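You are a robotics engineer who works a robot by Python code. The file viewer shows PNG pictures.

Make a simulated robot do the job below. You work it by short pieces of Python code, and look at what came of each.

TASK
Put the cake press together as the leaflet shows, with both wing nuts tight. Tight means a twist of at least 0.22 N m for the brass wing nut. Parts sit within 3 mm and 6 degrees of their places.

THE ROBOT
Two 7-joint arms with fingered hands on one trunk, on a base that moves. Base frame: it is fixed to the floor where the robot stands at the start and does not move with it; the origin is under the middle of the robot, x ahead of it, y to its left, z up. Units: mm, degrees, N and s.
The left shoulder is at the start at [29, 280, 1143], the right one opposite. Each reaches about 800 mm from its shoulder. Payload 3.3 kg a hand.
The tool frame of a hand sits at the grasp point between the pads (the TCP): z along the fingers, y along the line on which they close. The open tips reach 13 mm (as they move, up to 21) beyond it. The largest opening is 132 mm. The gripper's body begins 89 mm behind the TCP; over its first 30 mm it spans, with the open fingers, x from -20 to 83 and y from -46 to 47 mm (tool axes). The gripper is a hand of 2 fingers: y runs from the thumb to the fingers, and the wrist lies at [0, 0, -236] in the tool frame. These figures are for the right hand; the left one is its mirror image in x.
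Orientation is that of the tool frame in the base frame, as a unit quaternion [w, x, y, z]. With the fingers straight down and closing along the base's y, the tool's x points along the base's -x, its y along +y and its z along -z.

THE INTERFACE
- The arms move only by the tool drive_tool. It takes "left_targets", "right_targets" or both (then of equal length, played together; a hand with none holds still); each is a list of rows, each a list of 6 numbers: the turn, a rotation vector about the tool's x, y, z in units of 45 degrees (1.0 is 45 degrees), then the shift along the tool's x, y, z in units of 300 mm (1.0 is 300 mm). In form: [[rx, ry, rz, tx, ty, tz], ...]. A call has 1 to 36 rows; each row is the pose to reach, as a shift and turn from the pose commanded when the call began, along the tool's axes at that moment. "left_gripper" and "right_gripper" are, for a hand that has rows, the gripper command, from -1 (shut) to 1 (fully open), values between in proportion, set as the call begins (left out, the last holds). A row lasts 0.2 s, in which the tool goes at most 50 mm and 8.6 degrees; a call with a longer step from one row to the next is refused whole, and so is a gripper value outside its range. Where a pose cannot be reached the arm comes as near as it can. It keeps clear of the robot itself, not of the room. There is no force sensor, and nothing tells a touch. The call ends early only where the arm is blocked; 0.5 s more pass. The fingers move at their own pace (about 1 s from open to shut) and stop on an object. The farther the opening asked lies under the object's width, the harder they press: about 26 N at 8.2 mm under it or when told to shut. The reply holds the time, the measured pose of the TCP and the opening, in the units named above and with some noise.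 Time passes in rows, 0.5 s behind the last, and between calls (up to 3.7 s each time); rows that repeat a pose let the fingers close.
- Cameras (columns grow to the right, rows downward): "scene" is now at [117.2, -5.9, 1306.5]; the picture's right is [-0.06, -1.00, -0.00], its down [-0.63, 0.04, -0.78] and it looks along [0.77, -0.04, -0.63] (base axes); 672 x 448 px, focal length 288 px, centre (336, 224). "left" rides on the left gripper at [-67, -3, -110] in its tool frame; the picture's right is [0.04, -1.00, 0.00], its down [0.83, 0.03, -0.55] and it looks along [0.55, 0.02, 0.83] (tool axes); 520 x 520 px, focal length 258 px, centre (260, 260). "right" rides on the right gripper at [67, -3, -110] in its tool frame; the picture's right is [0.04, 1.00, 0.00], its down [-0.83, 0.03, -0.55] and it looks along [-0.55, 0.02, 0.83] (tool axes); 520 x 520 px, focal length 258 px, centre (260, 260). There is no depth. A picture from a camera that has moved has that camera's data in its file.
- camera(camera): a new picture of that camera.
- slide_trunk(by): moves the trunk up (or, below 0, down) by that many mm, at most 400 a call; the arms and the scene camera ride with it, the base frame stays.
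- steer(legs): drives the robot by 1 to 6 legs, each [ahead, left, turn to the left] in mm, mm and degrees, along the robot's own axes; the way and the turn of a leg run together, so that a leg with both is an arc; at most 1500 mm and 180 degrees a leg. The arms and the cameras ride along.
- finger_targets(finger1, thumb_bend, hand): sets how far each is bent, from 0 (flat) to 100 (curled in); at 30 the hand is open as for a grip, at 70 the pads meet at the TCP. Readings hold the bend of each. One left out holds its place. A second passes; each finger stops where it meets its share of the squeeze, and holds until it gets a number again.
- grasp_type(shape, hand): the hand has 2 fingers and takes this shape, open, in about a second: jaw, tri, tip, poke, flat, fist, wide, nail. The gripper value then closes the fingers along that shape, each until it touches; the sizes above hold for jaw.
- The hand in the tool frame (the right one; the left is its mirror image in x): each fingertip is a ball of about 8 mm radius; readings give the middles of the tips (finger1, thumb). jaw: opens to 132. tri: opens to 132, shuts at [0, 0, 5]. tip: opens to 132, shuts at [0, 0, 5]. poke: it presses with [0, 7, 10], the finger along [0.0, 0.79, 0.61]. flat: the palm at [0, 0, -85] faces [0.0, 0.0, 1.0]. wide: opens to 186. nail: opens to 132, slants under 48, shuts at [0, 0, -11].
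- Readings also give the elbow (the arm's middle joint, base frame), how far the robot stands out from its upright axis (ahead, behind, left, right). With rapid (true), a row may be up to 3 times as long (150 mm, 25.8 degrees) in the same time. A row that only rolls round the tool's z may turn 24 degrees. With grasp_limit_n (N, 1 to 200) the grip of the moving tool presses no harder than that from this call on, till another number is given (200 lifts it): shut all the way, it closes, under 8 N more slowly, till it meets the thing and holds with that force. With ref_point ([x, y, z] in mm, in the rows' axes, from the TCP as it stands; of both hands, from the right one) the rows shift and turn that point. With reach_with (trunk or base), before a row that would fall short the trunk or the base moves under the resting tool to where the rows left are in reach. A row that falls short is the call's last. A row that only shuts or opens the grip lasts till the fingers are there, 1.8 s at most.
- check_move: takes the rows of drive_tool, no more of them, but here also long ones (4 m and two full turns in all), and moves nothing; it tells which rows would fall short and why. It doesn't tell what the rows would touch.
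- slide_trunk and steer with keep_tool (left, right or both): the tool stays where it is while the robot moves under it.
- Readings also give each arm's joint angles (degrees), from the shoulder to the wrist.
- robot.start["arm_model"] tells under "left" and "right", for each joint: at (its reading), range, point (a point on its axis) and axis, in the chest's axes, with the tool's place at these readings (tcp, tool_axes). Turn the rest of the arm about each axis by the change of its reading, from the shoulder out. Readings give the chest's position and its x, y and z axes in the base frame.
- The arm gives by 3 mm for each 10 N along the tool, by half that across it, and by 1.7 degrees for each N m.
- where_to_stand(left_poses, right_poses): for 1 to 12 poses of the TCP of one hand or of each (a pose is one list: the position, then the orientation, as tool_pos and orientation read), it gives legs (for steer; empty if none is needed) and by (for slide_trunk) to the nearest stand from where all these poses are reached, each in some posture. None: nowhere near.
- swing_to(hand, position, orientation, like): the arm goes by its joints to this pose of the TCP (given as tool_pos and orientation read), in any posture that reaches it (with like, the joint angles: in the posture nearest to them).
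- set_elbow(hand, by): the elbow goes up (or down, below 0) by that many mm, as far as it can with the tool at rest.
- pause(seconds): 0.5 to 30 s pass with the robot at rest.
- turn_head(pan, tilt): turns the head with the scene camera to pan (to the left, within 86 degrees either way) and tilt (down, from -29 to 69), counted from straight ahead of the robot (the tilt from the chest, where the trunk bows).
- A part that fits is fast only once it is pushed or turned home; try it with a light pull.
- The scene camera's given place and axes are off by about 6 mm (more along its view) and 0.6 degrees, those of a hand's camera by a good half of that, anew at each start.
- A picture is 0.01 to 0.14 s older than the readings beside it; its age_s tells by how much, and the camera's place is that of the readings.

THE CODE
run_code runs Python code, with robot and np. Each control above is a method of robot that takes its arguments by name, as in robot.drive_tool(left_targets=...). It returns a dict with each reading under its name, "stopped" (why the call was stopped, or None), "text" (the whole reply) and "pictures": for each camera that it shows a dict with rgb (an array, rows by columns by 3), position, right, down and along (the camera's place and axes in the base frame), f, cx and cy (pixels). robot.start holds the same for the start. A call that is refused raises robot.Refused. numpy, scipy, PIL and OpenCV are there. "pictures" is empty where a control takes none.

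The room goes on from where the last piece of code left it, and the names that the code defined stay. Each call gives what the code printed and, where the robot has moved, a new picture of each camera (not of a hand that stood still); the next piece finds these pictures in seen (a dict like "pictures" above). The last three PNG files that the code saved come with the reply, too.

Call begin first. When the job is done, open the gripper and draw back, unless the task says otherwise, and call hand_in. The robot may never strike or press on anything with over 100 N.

Request:
begin()

```text
The code runs in /workdir/runs/start0.
clock: 0.0
left_tool_pos: [274.9, 71.2, 1142.0]
left_orientation: [-0.001, 0.0, 1.0, 0.0]
left_width: 132.0
left_shape: jaw
left_bend: [30.0, 30.0]
left_fingertips: [[0.4, 74.2, 5.0], [-0.1, -74.8, 5.3]]
left_joint angles: [157.0, 2.9, -101.8, 93.5, -77.1, 63.8, -88.8]
left_elbow: [160.9, 266.0, 1402.4]
right_tool_pos: [355.4, -204.1, 1140.0]
right_orientation: [0.0, 0.001, 1.0, 0.001]
right_width: 132.2
right_shape: jaw
right_bend: [30.0, 30.0]
right_fingertips: [[0.1, 73.5, 4.9], [0.6, -74.4, 5.1]]
right_joint angles: [157.0, 12.8, -124.4, 88.3, -83.7, 61.9, 58.5]
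right_elbow: [168.2, -321.2, 1399.7]
trunk travel left (down, up): [-425.0, 336.0]
robot x, y, heading: [-5.5, -0.0, -0.2]
stands out: [403.0, 280.0, 338.0, 394.0]
chest position: [12.9, -1.2, 1143.4]
chest axes: [[0.999, 0.0, -0.0449], [0.0, 1.0, 0.0005], [0.0449, -0.0005, 0.999]]
head pan, tilt: [-3.3, 38.9]
at 0 s; pictures: scene, right, left
```

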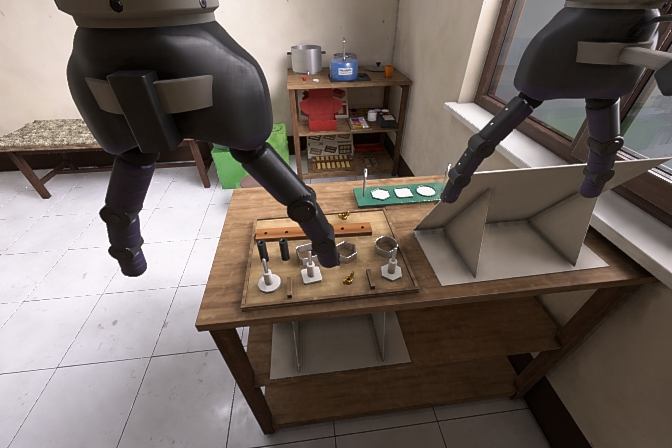

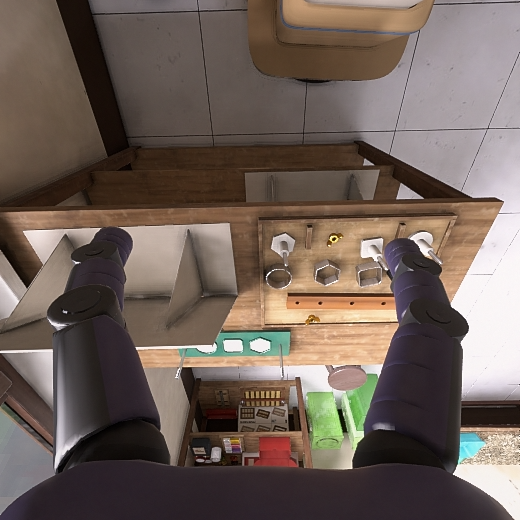

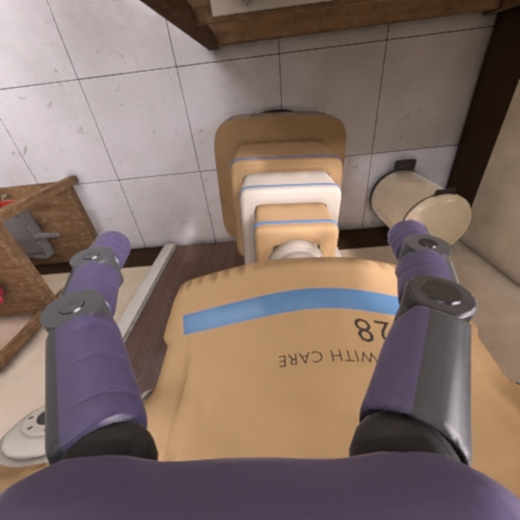

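```python
from PIL import Image
import json
print(robot.start.keys())
for k,v in robot.start.items():
    if k not in('pictures','text'): print(k,v)
P=robot.start['pictures']
for k,v in P.items():
    print(k,{a:b for a,b in v.items() if a!='rgb'})
def save(img,name,box=None,s=2):
    im=Image.fromarray(img)
    if box: im=im.crop(box)
    im=im.resize((int(im.width*s),int(im.height*s)),Image.LANCZOS); im.save(name)
save(P['scene']['rgb'],'a.png',(180,130,672,400),3)
save(P['right']['rgb'][::-1,::-1].copy(),'b.png',(0,100,520,350),3)
```

```text
dict_keys(['stopped', 'text', 'clock', 'left_tool_pos', 'left_orientation', 'left_width', 'left_shape', 'left_bend', 'left_fingertips', 'left_joint angles', 'left_elbow', 'right_tool_pos', 'right_orientation', 'right_width', 'right_shape', 'right_bend', 'right_fingertips', 'right_joint angles', 'right_elbow', 'trunk travel left (down, up)', 'robot x, y, heading', 'stands out', 'chest position', 'chest axes', 'head pan, tilt', 'pictures', 'arm_model'])
stopped None
clock 0.0
left_tool_pos [274.9, 71.2, 1142.0]
left_orientation [-0.001, 0.0, 1.0, 0.0]
left_width 132.0
left_shape jaw
left_bend [30.0, 30.0]
left_fingertips [[0.4, 74.2, 5.0], [-0.1, -74.8, 5.3]]
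left_joint angles [157.0, 2.9, -101.8, 93.5, -77.1, 63.8, -88.8]
left_elbow [160.9, 266.0, 1402.4]
right_tool_pos [355.4, -204.1, 1140.0]
right_orientation [0.0, 0.001, 1.0, 0.001]
right_width 132.2
right_shape jaw
right_bend [30.0, 30.0]
right_fingertips [[0.1, 73.5, 4.9], [0.6, -74.4, 5.1]]
right_joint angles [157.0, 12.8, -124.4, 88.3, -83.7, 61.9, 58.5]
right_elbow [168.2, -321.2, 1399.7]
trunk travel left (down, up) [-425.0, 336.0]
robot x, y, heading [-5.5, -0.0, -0.2]
stands out [403.0, 280.0, 338.0, 394.0]
chest position [12.9, -1.2, 1143.4]
chest axes [[0.999, 0.0, -0.0449], [0.0, 1.0, 0.0005], [0.0449, -0.0005, 0.999]]
head pan, tilt [-3.3, 38.9]
arm_model {'left': {'at': [157.02, 2.85, -101.83, 93.47, -77.09, 63.78, -88.77], 'range': [[-66.0, 170.0], [-23.0, 147.0], [-147.0, 147.0], [2.0, 144.0], [-84.0, 84.0], [-115.0, 115.0], [-172.0, 172.0]], 'point': [[16.6, 214.8, 0.7], [16.6, 280.8, 0.7], [50.4, 285.2, 81.1], [135.2, 267.8, 267.8], [183.0, 73.7, 276.0], [247.8, 72.3, 247.8], [250.4, 72.3, 192.8]], 'axis': [[0.0, -1.0, 0.0005], [-0.9218, 0.0002, 0.3877], [-0.3872, -0.0503, -0.9206], [0.8983, 0.2046, -0.3889], [-0.399, 0.009, -0.9169], [0.0213, 0.9998, 0.0006], [-0.0469, 0.0004, 0.9989]], 'slides': [False, False, False, False, False, False, False], 'tcp': [258.9, 72.2, 11.7], 'tool_axes': [[-0.9989, -0.0002, -0.0469], [-0.0002, 1.0, -0.0005], [0.0469, -0.0004, -0.9989]]}, 'right': {'at': [157.01, 12.84, -124.38, 88.25, -83.74, 61.86, 58.53], 'range': [[-66.0, 170.0], [-23.0, 147.0], [-147.0, 147.0], [2.0, 144.0], [-84.0, 84.0], [-115.0, 115.0], [-172.0, 172.0]], 'point': [[16.6, -213.6, 0.9], [16.6, -279.6, 1.0], [49.6, -299.0, 79.5], [143.4, -321.4, 261.3], [273.0, -170.5, 282.2], [327.7, -203.1, 251.4], [330.4, -203.1, 196.5]], 'axis': [[0.0, -1.0, 0.0005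], [0.9218, -0.0002, -0.3878], [0.3781, -0.2218, 0.8988], [-0.712, 0.5508, 0.4354], [0.3598, -0.2463, 0.8999], [0.5217, 0.8528, 0.0247], [0.0476, -0.0001, -0.9989]], 'slides': [False, False, False, False, False, False, False], 'tcp': [339.0, -203.1, 15.4], 'tool_axes': [[-0.9989, 0.0002, -0.0476], [0.0002, 1.0, -0.0001], [0.0476, -0.0001, -0.9989]]}}
scene {'position': array([ 117.2,   -5.9, 1306.5]), 'right': array([-5.830e-02, -9.983e-01, -3.000e-04]), 'down': array([-0.6298,  0.037 , -0.7759]), 'along': array([ 0.7746, -0.045 , -0.6309]), 'f': 287.8, 'cx': 336.0, 'cy': 224.0, 'age_s': 0.037}
right {'position': array([ 287.7, -208.1, 1252.8]), 'right': array([-3.960e-02,  9.992e-01,  1.000e-04]), 'down': array([0.8325, 0.0329, 0.553 ]), 'along': array([ 0.5526,  0.022 , -0.8332]), 'f': 258.3, 'cx': 260.0, 'cy': 260.0, 'age_s': 0.024}
left {'position': array([ 341.6,   66.4, 1252.1]), 'right': array([-4.130e-02, -9.992e-01, -2.000e-04]), 'down': array([-0.8311,  0.0342,  0.5551]), 'along': array([-0.5546,  0.0231, -0.8318]), 'f': 258.3, 'cx': 260.0, 'cy': 260.0, 'age_s': 0.05}
at 0 s; pictures: a.png, b.png
```

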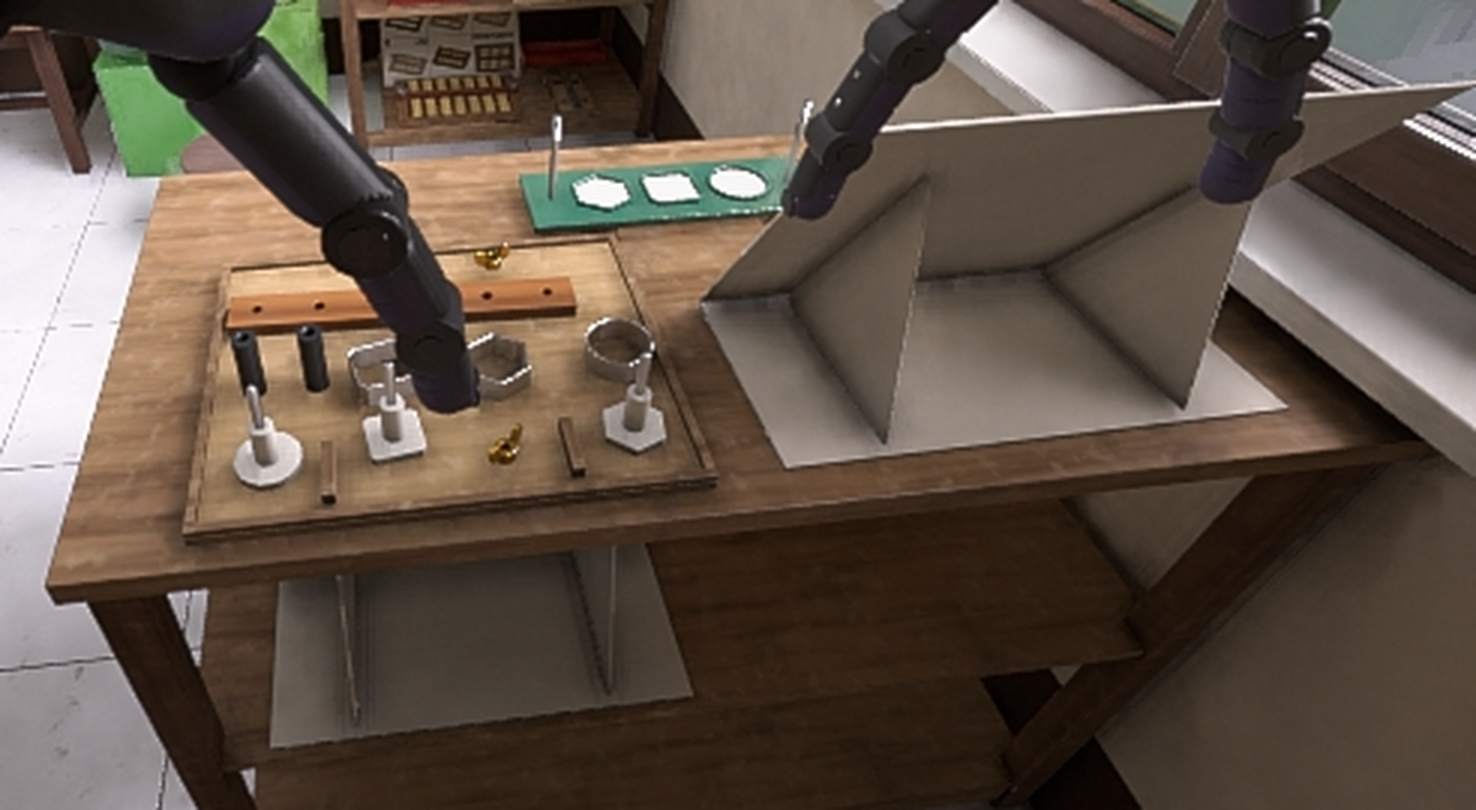

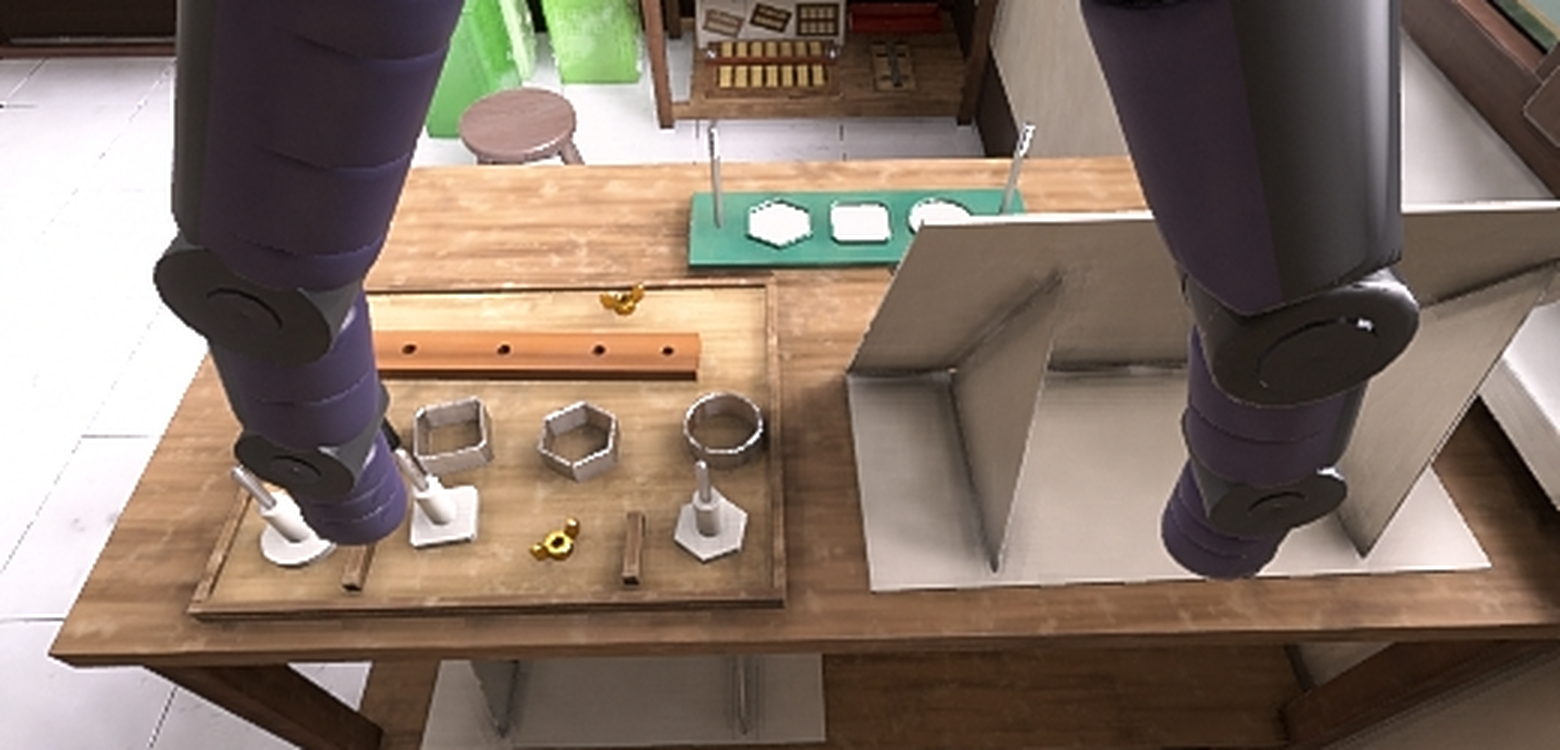

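```python
from scipy.spatial.transform import Rotation as Rot
import cv2
np.set_printoptions(precision=3,suppress=True,linewidth=160)
def q2R(q): return Rot.from_quat([q[1],q[2],q[3],q[0]]).as_matrix()
def R2q(R):
    x,y,z,w=Rot.from_matrix(R).as_quat(); return [float(w),float(x),float(y),float(z)]
def ray(p,u,v):
    d=np.array(p['along'])+np.array(p['right'])*(u-p['cx'])/p['f']+np.array(p['down'])*(v-p['cy'])/p['f']
    return np.array(p['position'],float),d/np.linalg.norm(d)
def onz(p,u,v,z):
    o,d=ray(p,u,v); return o+d*(z-o[2])/d[2]
def proj(p,X):
    d=np.array(X,float)-p['position']; z=d@p['along']
    return np.stack([p['cx']+p['f']*(d@p['right'])/z,p['cy']+p['f']*(d@p['down'])/z],-1)
def tri(obs):
    A=np.zeros((3,3));b=np.zeros(3);rs=[]
    for p,u,v in obs:
        o,d=ray(p,u,v);M=np.eye(3)-np.outer(d,d);A+=M;b+=M@o;rs.append((o,M))
    X=np.linalg.solve(A,b)
    return X,[round(float(np.linalg.norm(M@(X-o))),1) for o,M in rs]
S0=P['scene'];R0=P['right']
print(tri([(S0,197,325),(R0,502,202)]))
print(tri([(S0,419,289),(R0,260,217)]))
print(tri([(S0,348,278),(R0,335,240)]))
print(tri([(S0,365,169),(R0,282,379)]))
views=[]
for pan,tilt in[(70,30),(30,20),(-40,20),(-80,30)]:
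    r=robot.turn_head(pan=pan,tilt=tilt); views.append(r['pictures']['scene'])
Image.fromarray(np.vstack([np.hstack([views[0]['rgb'],views[1]['rgb']]),np.hstack([views[2]['rgb'],views[3]['rgb']])])).save('a.png')
print(r['text'])
```

```text
(array([446.18 , 248.783, 793.948]), [1.1, 1.1])
(array([ 479.538, -199.192,  828.806]), [2.3, 2.3])
(array([522.083, -55.864, 824.178]), [1.2, 1.2])
(array([ 855.52 , -133.341,  903.231]), [2.2, 2.2])
Traceback (most recent call last):
  File "code2", line 29, in <module>
    r=robot.turn_head(pan=pan,tilt=tilt); views.append(r['pictures']['scene'])
                                                       ~~~~~~~~~~~~~^^^^^^^^^
KeyError: 'scene'
at 2 s; pictures: scene
```

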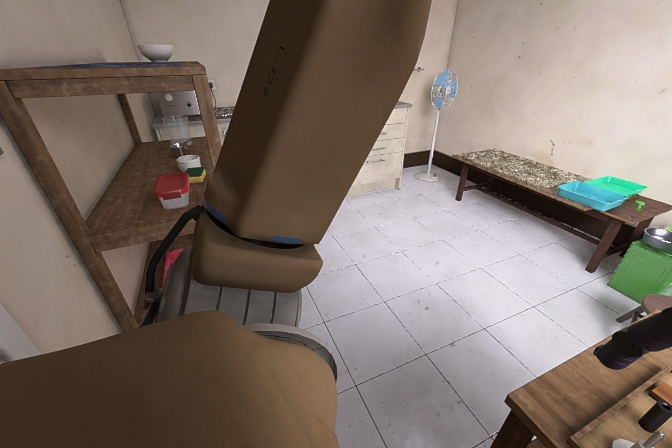

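```python
def cam(c):
    r=robot.camera(camera=c); return r['pictures'][c]
views=[seen['scene']]
for pan,tilt in[(35,25),(-40,20),(-80,30)]:
    r=robot.turn_head(pan=pan,tilt=tilt); views.append(cam('scene'))
Image.fromarray(np.vstack([np.hstack([views[0]['rgb'],views[1]['rgb']]),np.hstack([views[2]['rgb'],views[3]['rgb']])])).save('a.png')
print(r['text'])
r=robot.turn_head(pan=0,tilt=35)
```

```text
clock: 6.6
left_tool_pos: [274.6, 71.1, 1142.1]
left_orientation: [-0.001, 0.0, 1.0, 0.001]
left_width: 132.0
left_shape: jaw
left_bend: [30.0, 30.0]
left_fingertips: [[0.4, 74.2, 5.0], [-0.1, -74.8, 5.3]]
left_joint angles: [157.0, 2.8, -101.9, 93.4, -77.1, 63.9, -88.8]
left_elbow: [160.9, 266.0, 1402.4]
right_tool_pos: [355.3, -204.1, 1139.9]
right_orientation: [-0.001, 0.001, 1.0, 0.001]
right_width: 132.2
right_shape: jaw
right_bend: [30.0, 30.0]
right_fingertips: [[0.1, 73.5, 4.9], [0.6, -74.4, 5.1]]
right_joint angles: [157.0, 12.8, -124.4, 88.2, -83.8, 61.9, 58.5]
right_elbow: [168.0, -319.5, 1396.9]
trunk travel left (down, up): [-425.0, 336.0]
robot x, y, heading: [-5.5, -0.0, -0.2]
stands out: [403.0, 280.0, 338.0, 394.0]
chest position: [12.8, -1.3, 1143.4]
chest axes: [[0.999, 0.0, -0.0449], [0.0, 1.0, 0.0006], [0.0449, -0.0006, 0.999]]
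head pan, tilt: [-80.1, 29.9]
at 9 s; pictures: scene, a.png
```

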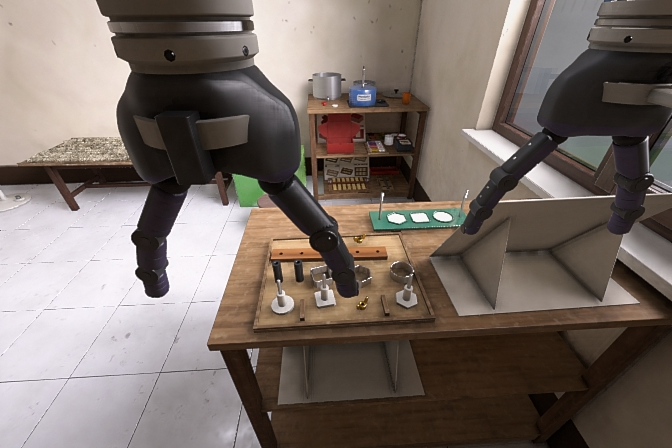

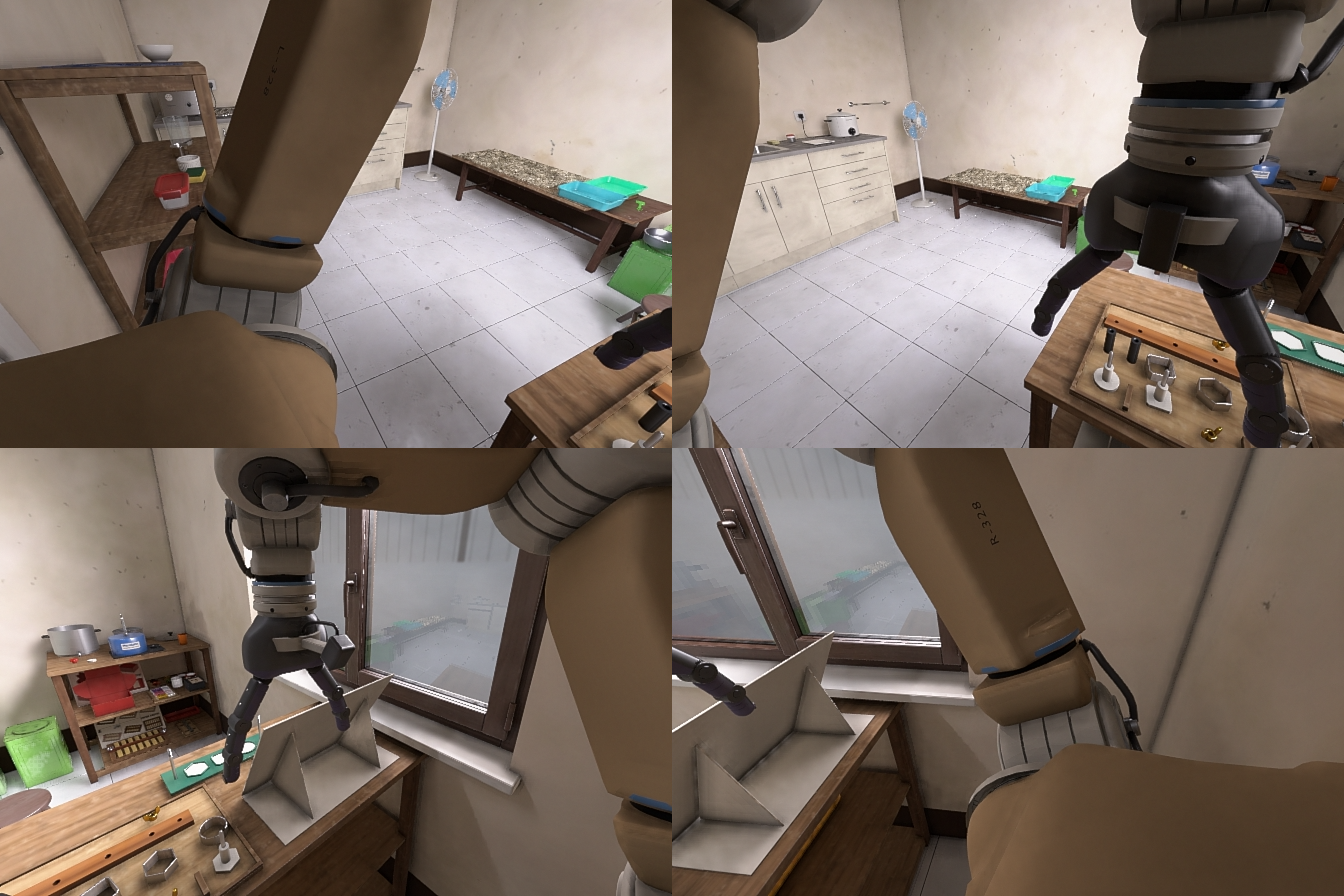

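```python
S1=seen['scene']
for n,(u,v) in dict(nl=(197,325),fl=(234,190),nr=(657,281)).items(): print(n,onz(S0,u,v,810))
for n,(u,v) in dict(nl=(502,200),fr=(140,367),fm=(384,364)).items(): print(n,onz(R0,u,v,810))
print('stool',tri([(R0,347,378),(S0,252,182)]), onz(R0,347,378,450),onz(R0,347,378,400))
print('stool2',onz(views[2],25,357,450),onz(views[0],665,305,450),onz(views[1],445,262,450))
print('crate',onz(S0,223,189,0),onz(R0,312,447,0),onz(R0,340,447,0),onz(R0,376,393,0),onz(R0,313,393,0),onz(R0,307,393,0))
print('shelf',onz(S0,303,182,0),onz(S0,395,176,0),onz(R0,298,380,0),onz(R0,196,380,0))
print('bench',onz(S0,47,199,0),onz(S0,208,186,0))
print('leftshelf', onz(P['left'],75,178,900), onz(views[0],200,65,1400))
save(S0['rgb'],'a.png',(150,20,480,220),4)
save(R0['rgb'][::-1,::-1].copy(),'b.png',(0,40,400,180),4)
```

```text
nl [437.041 241.588 810.   ]
fl [918.098 274.466 810.   ]
nr [ 487.147 -734.062  810.   ]
nl [436.036 229.608 810.   ]
fr [ 958.94  -522.207  810.   ]
fm [917.837 165.381 810.   ]
stool (array([2113.637,  535.682,  118.672]), [16.5, 16.5]) [1559.341  308.505  450.   ] [1638.541  340.68   400.   ]
stool2 [1574.477  310.117  450.   ] [1601.61   429.286  450.   ] [1583.753  344.359  450.   ]
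crate [2246.094  828.204    0.   ] [3608.59   506.754    0.   ] [3596.248  820.291    0.   ] [2488.673  905.942    0.   ] [2510.638  349.189    0.   ] [2512.73   296.168    0.   ]
shelf [2321.125  155.807    0.   ] [2377.439 -672.301    0.   ] [2317.168  192.524    0.   ] [2351.022 -665.234    0.   ]
bench [2176.821 2207.748    0.   ] [2302.496  968.713    0.   ]
leftshelf [250.358 320.687 900.   ] [  276.965 -4989.01   1400.   ]
at 9 s; pictures: a.png, b.png
```

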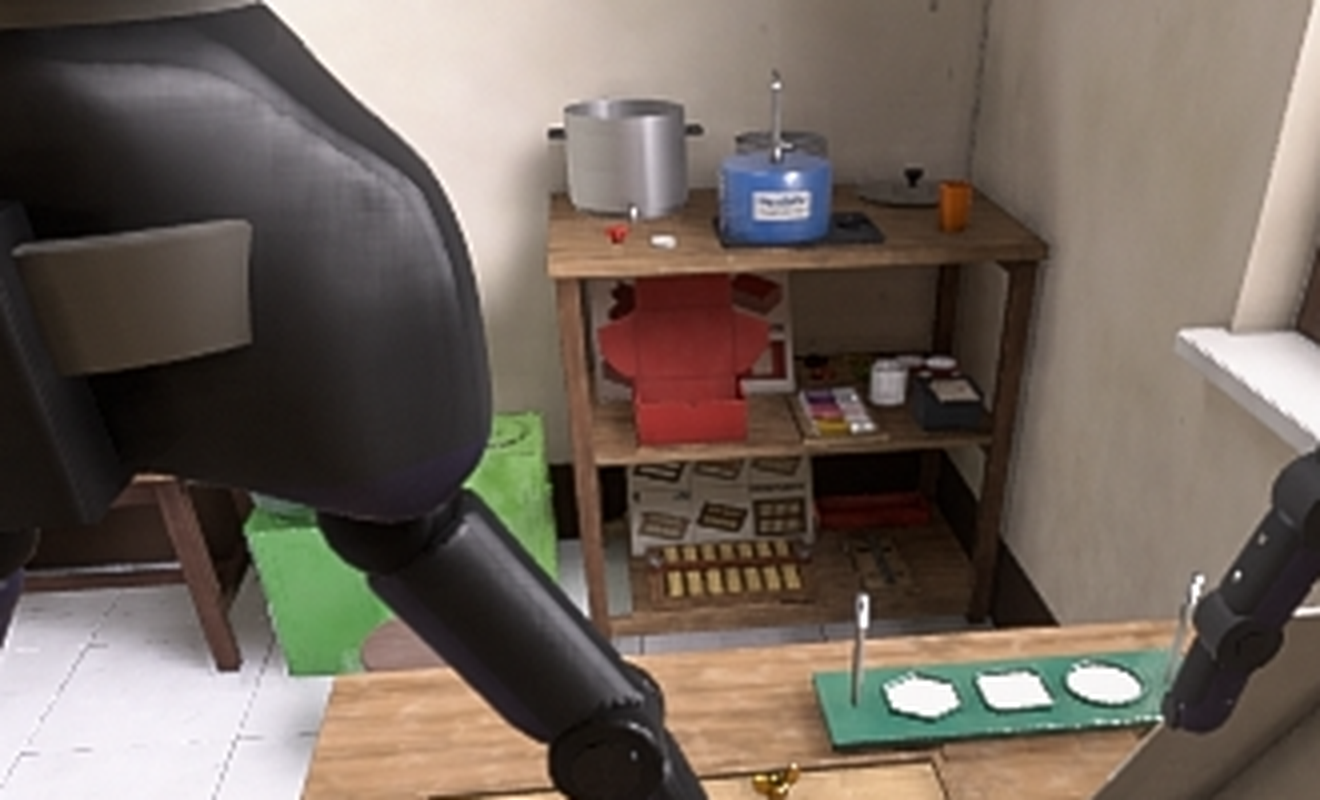

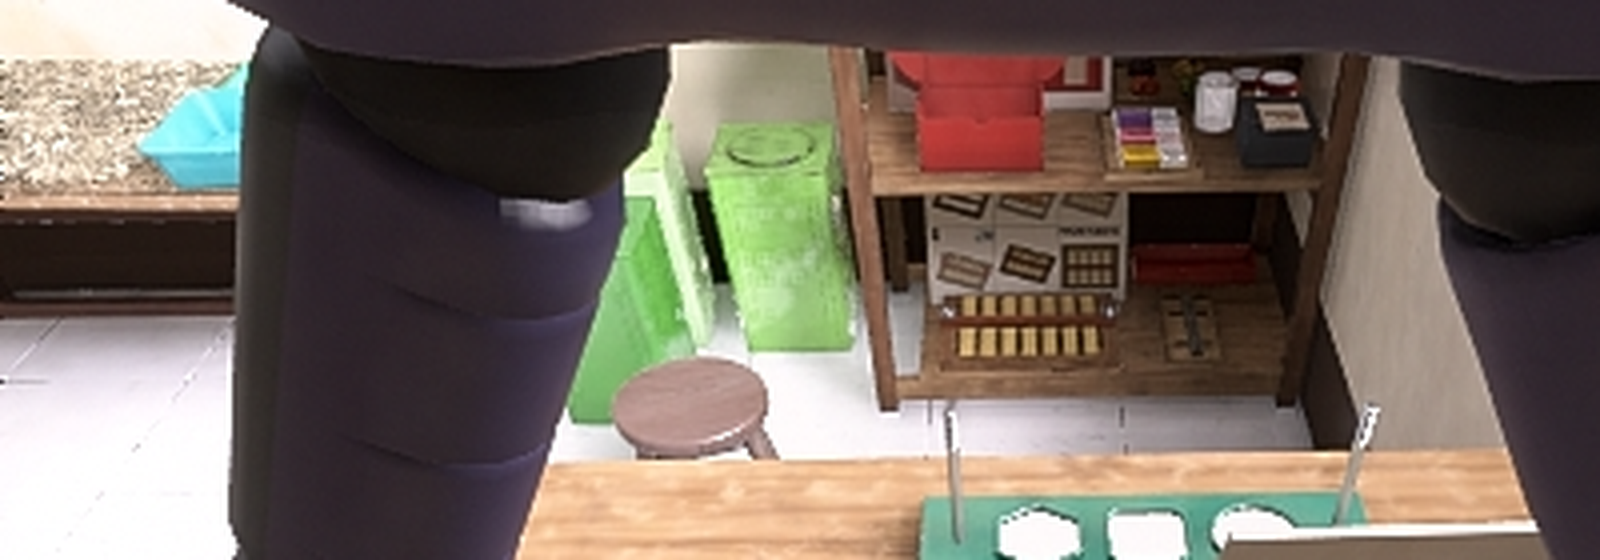

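```python
L0=P['left']
save(L0['rgb'],'a.png',(0,100,260,460),3)
save(views[0]['rgb'],'b.png',(0,0,336,448),2.5)
print('wall',onz(L0,200,243,0),onz(L0,380,230,0),onz(L0,450,228,0))
print('base',onz(L0,215,125,250),onz(L0,345,125,250),onz(L0,280,112,250))
print('base R',onz(R0,250,70,250),onz(R0,400,70,250),onz(R0,320,80,250))
```

```text
wall [-365.44   431.164    0.   ] [-325.067 -555.312    0.   ] [-328.459 -929.099    0.   ]
base [240.637 226.557 250.   ] [ 222.081 -222.61   250.   ] [270.49    2.029 250.   ]
base R [ 240.603 -241.164  250.   ] [222.002 228.123 250.   ] [257.466 -17.854 250.   ]
at 9 s; pictures: a.png, b.png
```

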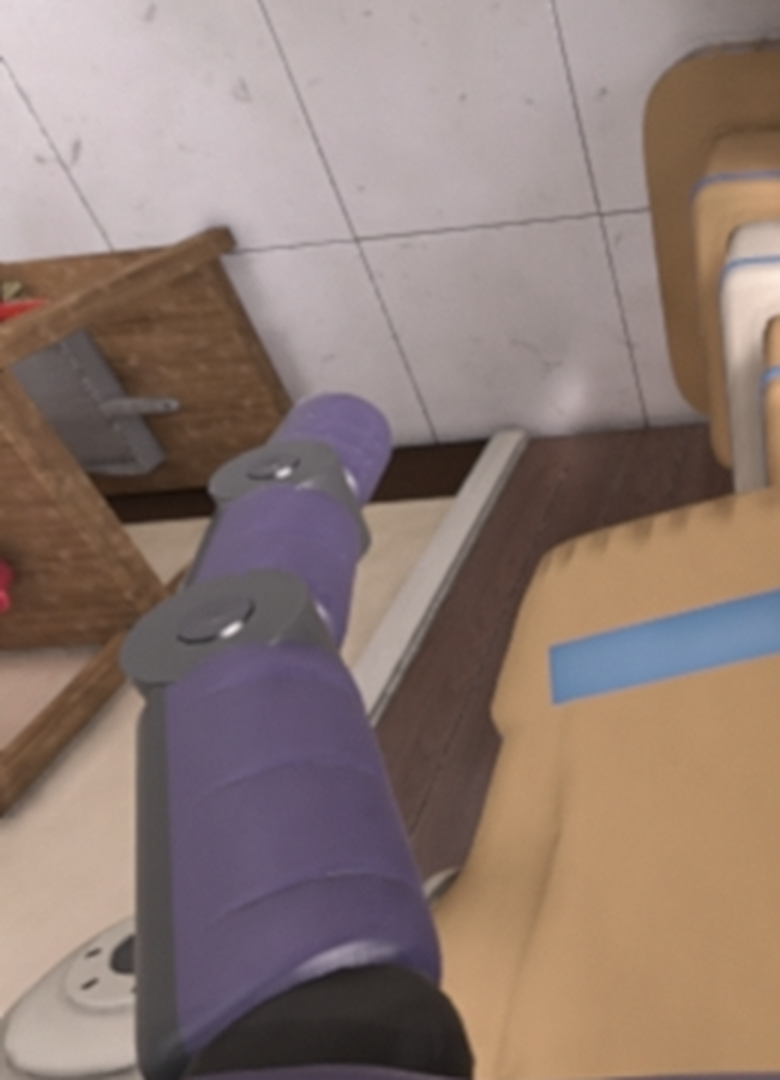

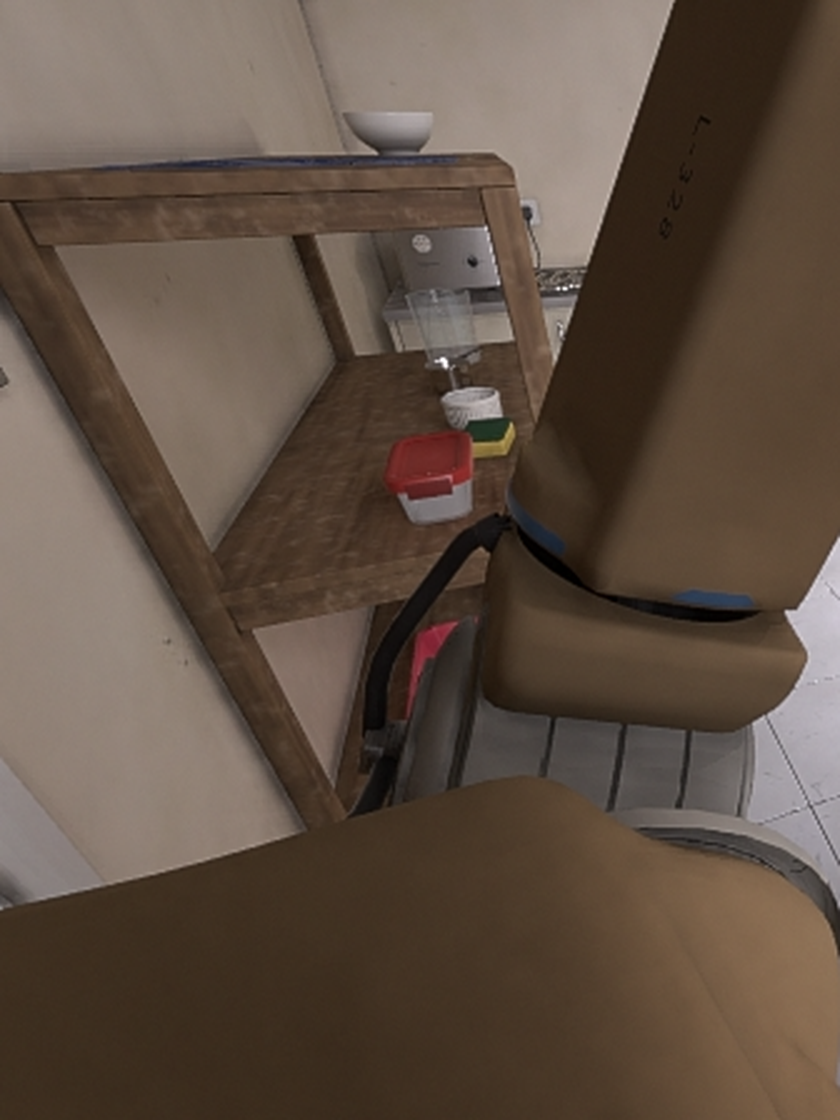

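```python
print(onz(L0,78,182,0),onz(L0,76,177,0))
print(onz(L0,175,245,0), onz(L0,150,249,0))
V=views[0]
print(V['position'],V['along'])
for u,v in [(206,74),(0,80),(200,62)]:
    o,d=ray(V,u,v); print(u,v,d, o+d*(950-o[1])/d[1])
V=views[1]
for n,(u,v) in dict(cab=(226,222),cab2=(50,292),fan=(250,207),bench=(285,218),bench2=(392,248)).items(): print(n,onz(V,u,v,0))
print(onz(R0,480,20,0))
```

```text
[ -2.383 964.567   0.   ] [ 21.616 963.784   0.   ]
[-372.507  573.526    0.   ] [-392.688  720.976    0.   ]
[  59.8   89.2 1321.4] [ 0.295  0.815 -0.499]
206 74 [-0.032  0.999 -0.038] [  32.379  950.    1288.571]
0 80 [-0.442  0.896 -0.039] [-364.88   950.    1284.405]
200 62 [-0.041  0.999 -0.008] [  24.388  950.    1314.399]
cab [1782.463 2723.977    0.   ]
cab2 [ 293.139 2728.909    0.   ]
fan [2233.627 2863.43     0.   ]
bench [2235.961 2262.9      0.   ]
bench2 [2301.621  964.037    0.   ]
[ 50.85  575.493   0.   ]
at 9 s; pictures: none, as the robot has not moved
```

```python
def st(r):
    print('stopped:',r['stopped'],'| t',r['clock'],'| base',r['robot x, y, heading'],'| chest',r['chest position'],'| out',r['stands out'])
r=robot.steer(legs=[[20,560,0]]); st(r); print(r['pictures'].keys())
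r=robot.steer(legs=[[330,30,0],[300,280,0]]); st(r)
r=robot.turn_head(pan=-35,tilt=40)
```

```text
stopped: None | t 12.1 | base [19.1, 560.2, 0.4] | chest [31.1, 557.1, 1143.4] | out [403.0, 281.0, 338.0, 393.0]
dict_keys([])
stopped: None | t 17.7 | base [645.6, 866.2, 0.2] | chest [661.5, 870.0, 1143.0] | out [404.0, 298.0, 338.0, 393.0]
at 19 s; pictures: scene, right, left
```

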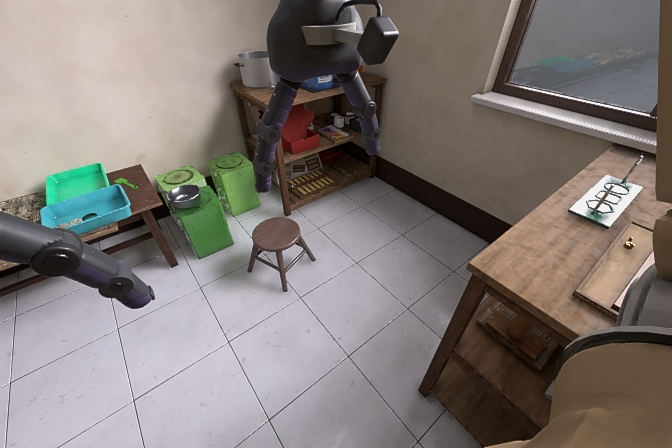

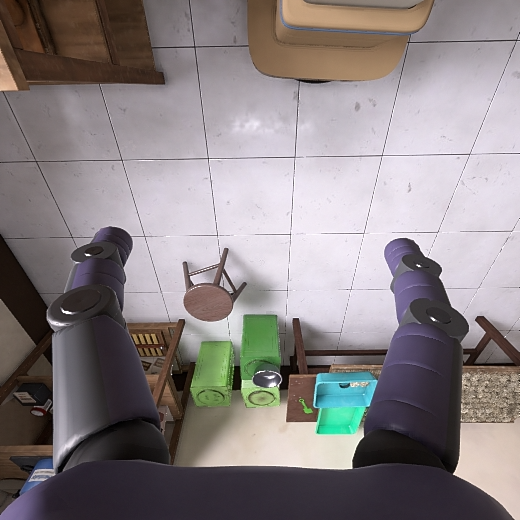

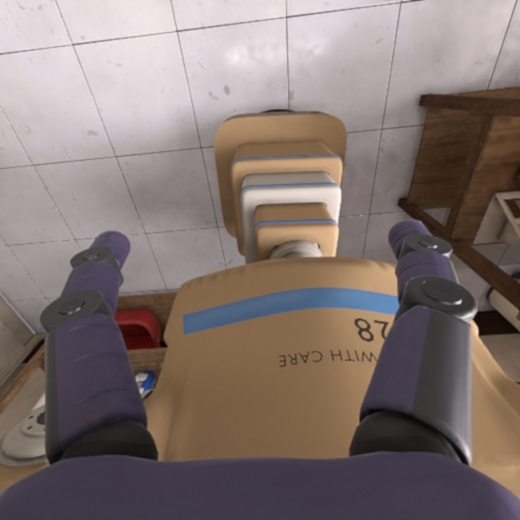

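```python
S=seen['scene'];R_=seen['right']
for u,v in[(250,271),(285,291),(314,260)]: print('stool',onz(S,u,v,0))
for u,v in[(185,262),(226,249),(245,283)]: print('stoolR',onz(R_,u,v,0))
print('leg',onz(S,424,396,0),onz(R_,163,83,0))
print('corner',onz(S,468,266,810),onz(S,612,146,810))
print('wall',onz(S,380,178,0),onz(S,488,242,0))
```

```text
stool [1957.409  598.533    0.   ]
stool [1711.381  494.087    0.   ]
stool [1818.604  242.28     0.   ]
stoolR [1796.798  264.297    0.   ]
stoolR [1697.277  505.624    0.   ]
stoolR [1936.934  616.209    0.   ]
leg [913.256 262.669   0.   ] [933.622 274.605   0.   ]
corner [940.152 320.497 810.   ] [1008.812 -685.789  810.   ]
wall [2318.572 -731.208    0.   ] [1308.186 -780.814    0.   ]
at 19 s; pictures: none, as the robot has not moved
```

```python
def goto(x,y,h,**kw):
    global last
    r0=robot.pause(seconds=0.5)
    bx,by,bh=r0['robot x, y, heading']
    c,s=np.cos(np.radians(bh)),np.sin(np.radians(bh))
    dx,dy=x-bx,y-by
    dh=(h-bh+180)%360-180
    legs=[]
    if abs(dh)>0.3:
        legs.append([0,0,float(dh)]); c,s=np.cos(np.radians(h)),np.sin(np.radians(h))
    legs.append([float(c*dx+s*dy),float(-s*dx+c*dy),0])
    r=robot.steer(legs=legs,**kw); st(r); return r
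r=robot.steer(legs=[[620,60,0],[0,0,-177]]); st(r)
r=robot.turn_head(pan=30,tilt=45)
```

```text
stopped: None | t 31.1 | base [1271.6, 936.2, -177.2] | chest [1260.6, 934.6, 1143.2] | out [403.0, 310.0, 338.0, 394.0]
at 33 s; pictures: scene, right, left
```

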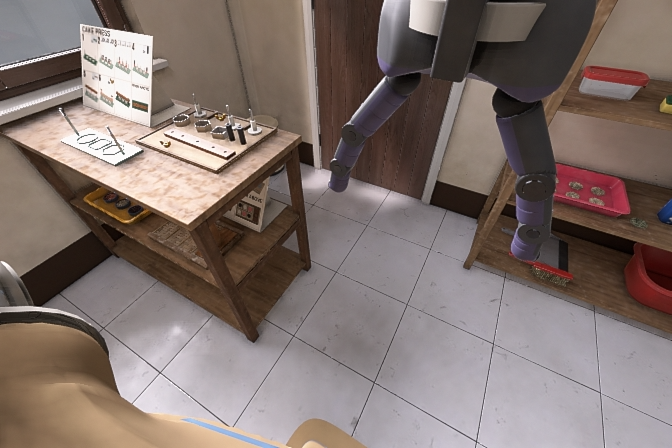

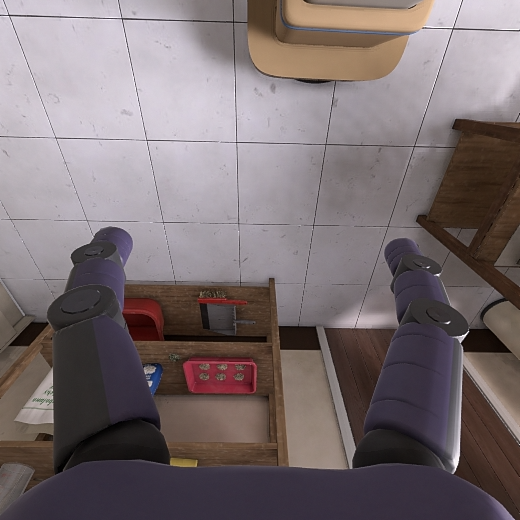

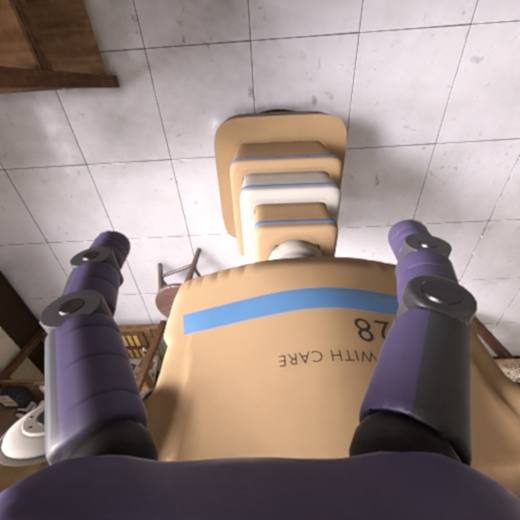

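```python
r=robot.steer(legs=[[0,1130,0]]); st(r)
r=robot.turn_head(pan=15,tilt=38)
```

```text
stopped: None | t 38.7 | base [1320.4, -201.0, -177.7] | chest [1309.9, -198.5, 1143.7] | out [403.0, 310.0, 337.0, 394.0]
at 40 s; pictures: scene, right, left
```

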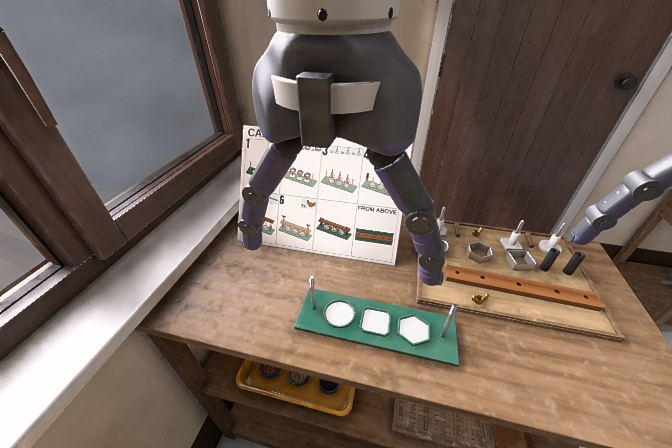

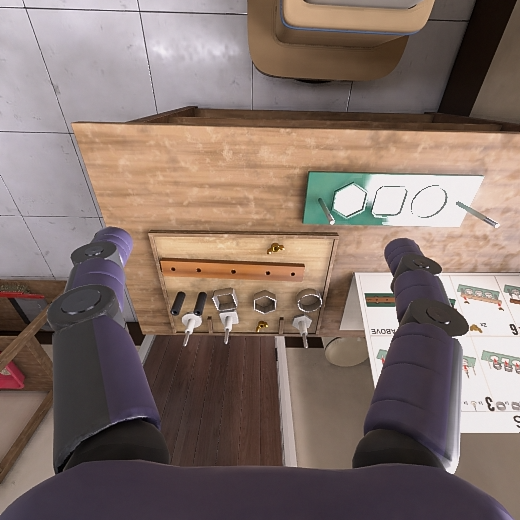

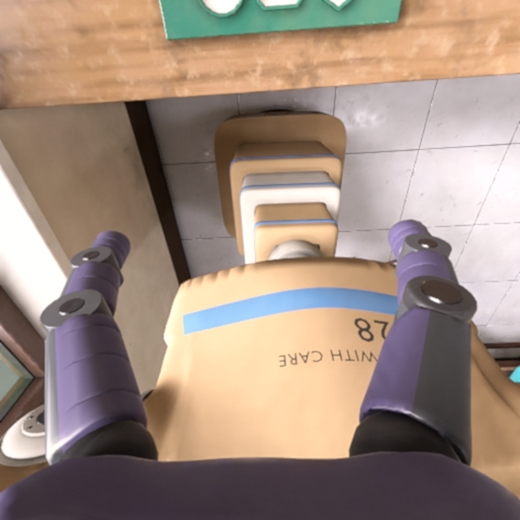

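```python
S=seen['scene'];R_=seen['right']
print('leaf BR',tri([(S,395,265),(R_,355,273)]))
print('base corners',tri([(S,459,366),(R_,308,172)]),tri([(S,295,328),(R_,485,175)]))
print('post top',tri([(S,454,307),(R_,331,222)]),tri([(S,311,277),(R_,498,226)]))
print('leaf BL',onz(S,237,243,820))
last=robot.pause(seconds=0.5)
cmd={}
def meas(h,r=None):
    r=r or last
    return np.array(r[h+'_tool_pos'],float),q2R(r[h+'_orientation'])
def sync(h=None):
    for k in (['left','right'] if h is None else [h]): cmd[k]=meas(k)
sync()
def rowof(c,p,R):
    p0,R0=c
    return list(map(float,np.r_[Rot.from_matrix(R0.T@R).as_rotvec(degrees=True)/45,R0.T@(np.array(p)-p0)/300]))
def interp(a,b,mm=40,deg=7,n=None):
    p0,R0=a;p1,R1=b
    rv=Rot.from_matrix(R0.T@R1).as_rotvec()
    if n is None: n=max(1,int(np.ceil(max(np.linalg.norm(p1-p0)/mm,np.degrees(np.linalg.norm(rv))/deg))))
    return [(p0+(p1-p0)*k/n,R0@Rot.from_rotvec(rv*k/n).as_matrix()) for k in range(1,n+1)]
def play(h,poses,grip=None,verbose=True,**kw):
    global last
    i=0
    while i<len(poses):
        ch=poses[i:i+36]; i+=36
        a={h+'_targets':[rowof(cmd[h],p,R) for p,R in ch]}
        if grip is not None: a[h+'_gripper']=float(grip)
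        last=robot.drive_tool(**a,**kw)
        cmd[h]=(np.array(ch[-1][0],float),ch[-1][1])
        if last['stopped']:
            print('STOPPED',last['stopped']); sync(h); break
    if verbose: rep(h)
    return last
def rep(h):
    p,R=meas(h); e=p-cmd[h][0]; er=Rot.from_matrix(R@cmd[h][1].T).as_rotvec(degrees=True)
    print(h,'pos',p,'err',e.round(1),'rot',er.round(1),'w',last[h+'_width'],'J',last[h+'_joint angles'])
def move(h,p=None,R=None,grip=None,mm=40,deg=7,hold=0,**kw):
    p=cmd[h][0] if p is None else np.array(p,float); R=cmd[h][1] if R is None else R
    ps=interp(cmd[h],(p,R),mm,deg); ps+= [ps[-1]]*hold
    return play(h,ps,grip,**kw)
def chk(h,poses):
    r=robot.check_move(**{h+'_targets':[rowof(cmd[h],p,R) for p,R in poses]}); return r['text']
CAMP={'left':np.array([-67,-3,-110.]),'right':np.array([67,-3,-110.])}
def ortho(M):
    U,_,Vt=np.linalg.svd(M); return U@Vt
CAMR={}
for h in ['left','right']:
    p,R=meas(h,robot.start); c=P[h]
    CAMR[h]=ortho(R.T@np.stack([c['right'],c['down'],c['along']],1)); CAMP[h]=R.T@(c['position']-p); print(h,CAMP[h],CAMR[h])
def campose(h,cpos,target,down):
    a=np.array(target,float)-cpos; a/=np.linalg.norm(a)
    d=np.array(down,float); d=d-a*(d@a); d/=np.linalg.norm(d); rr=np.cross(d,a)
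    R=np.stack([rr,d,a],1)@CAMR[h].T
    return np.array(cpos,float)-R@CAMP[h],R
print(last['text'])
```

```text
leaf BR (array([ 714.65 , -235.683,  808.721]), [2.6, 2.6])
base corners (array([916.371, -95.687, 806.478]), [0.4, 0.4]) (array([ 936.491, -395.052,  809.241]), [0.9, 0.9])
post top (array([ 868.548, -125.367,  897.796]), [0.9, 0.9]) (array([ 883.189, -377.439,  901.25 ]), [2.2, 2.2])
leaf BL [ 765.846 -629.477  820.   ]
left [ -66.48    -4.8   -110.233] [[ 0.041  0.832  0.553]
 [-0.999  0.034  0.023]
 [ 0.    -0.553  0.833]]
right [  67.692   -3.91  -112.808] [[ 0.042 -0.832 -0.553]
 [ 0.999  0.036  0.021]
 [ 0.002 -0.553  0.833]]
clock: 40.4
left_tool_pos: [1052.6, -280.7, 1142.3]
left_orientation: [0.0, 1.0, 0.022, 0.001]
left_width: 132.0
left_shape: jaw
left_bend: [30.0, 30.0]
left_fingertips: [[0.4, 74.2, 5.0], [-0.1, -74.8, 5.3]]
left_joint angles: [157.0, 2.8, -101.9, 93.4, -77.1, 63.9, -88.8]
left_elbow: [1176.8, -471.0, 1403.5]
right_tool_pos: [959.2, -9.6, 1141.5]
right_orientation: [0.001, 1.0, 0.021, 0.001]
right_width: 132.2
right_shape: jaw
right_bend: [30.0, 30.0]
right_fingertips: [[0.1, 73.5, 4.9], [0.6, -74.4, 5.1]]
right_joint angles: [157.0, 12.9, -124.4, 88.2, -83.8, 61.9, 58.5]
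right_elbow: [1139.7, 115.2, 1397.6]
trunk travel left (down, up): [-425.0, 336.0]
robot x, y, heading: [1320.4, -200.7, -177.7]
stands out: [403.0, 310.0, 338.0, 394.0]
chest position: [1309.9, -198.7, 1143.7]
chest axes: [[-0.9981, -0.0429, -0.0449], [0.0429, -0.9991, 0.0005], [-0.0449, -0.0014, 0.999]]
head pan, tilt: [15.0, 38.0]
at 40 s; pictures: scene
```

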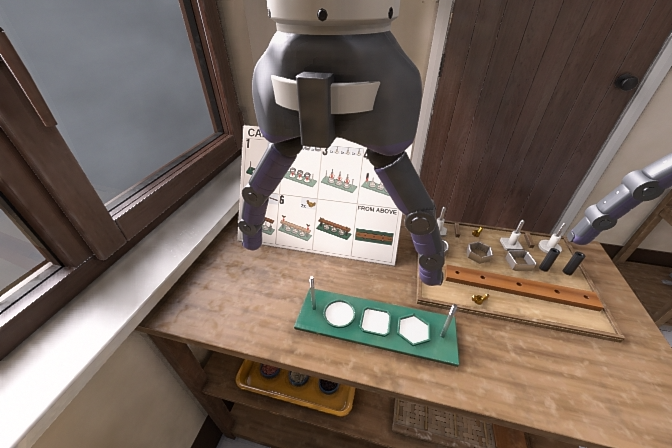

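```python
def Rz(a): return Rot.from_euler('z',a,degrees=True).as_matrix()
def Rx(a): return Rot.from_euler('x',a,degrees=True).as_matrix()
def Ry(a): return Rot.from_euler('y',a,degrees=True).as_matrix()
p,R=cmd['left']
ps=[(p,R@Rz(-a)) for a in np.linspace(0,180,10)[1:]]
print(chk('left',ps))
play('left',ps)
pt,Rt=campose('left',np.array([965,-425,1060.]),[675,-438,945],[0,0,1])
print(pt,Rt)
ps=interp(cmd['left'],(pt,Rt)); print(chk('left',ps))
```

```text
every row is in reach
left fingertips at the last pose, as now bent (base frame): [[1049.0, -208.0, 1137.0], [1056.0, -357.0, 1138.0]]
left pos [1052.4 -280.9 1142.1] err [-0.2 -0.2 -0.2] rot [-0.2 -0.  -0.1] w 132.0 J [159.0, 2.8, -104.8, 94.4, -72.3, 65.4, 93.3]
[ 847.422 -428.25  1007.476] [[-0.818 -0.079 -0.57 ]
 [-0.078  0.997 -0.026]
 [ 0.57   0.023 -0.821]]
every row is in reach
left fingertips at the last pose, as now bent (base frame): [[839.0, -356.0, 1006.0], [850.0, -504.0, 1002.0]]
at 43 s; pictures: scene, left
```

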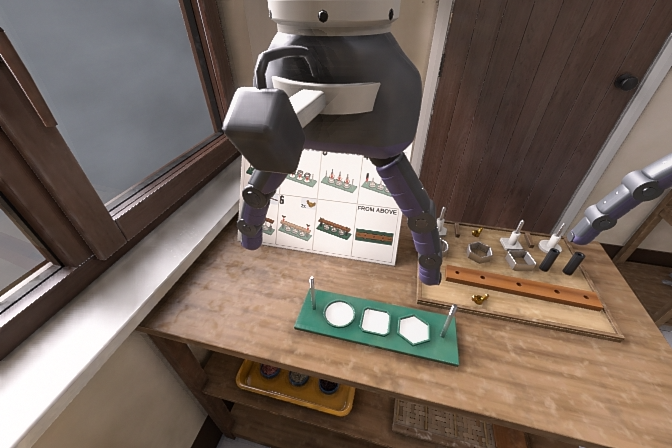

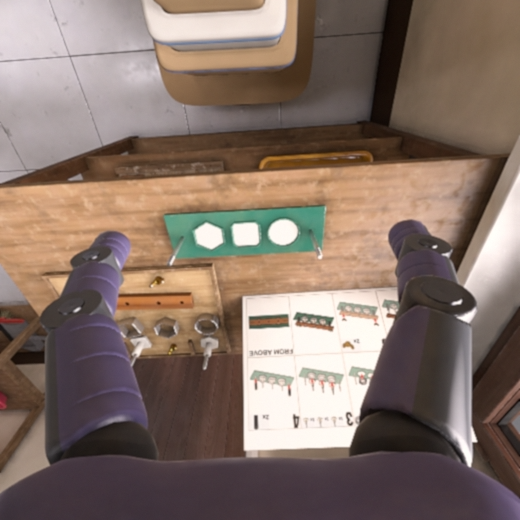

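```python
play('left',ps)
def flip(img): return img[::-1,::-1].copy()
c=cam('left'); save(flip(c['rgb']),'a.png',(0,60,520,460),3)
```

```text
left pos [ 847.3 -429.9 1008.3] err [-0.1 -1.6  0.8] rot [ 0.   0.  -0.1] w 132.0 J [139.0, 24.7, -123.5, 117.3, -59.8, -3.0, 91.0]
at 45 s; pictures: scene, left, a.png
```

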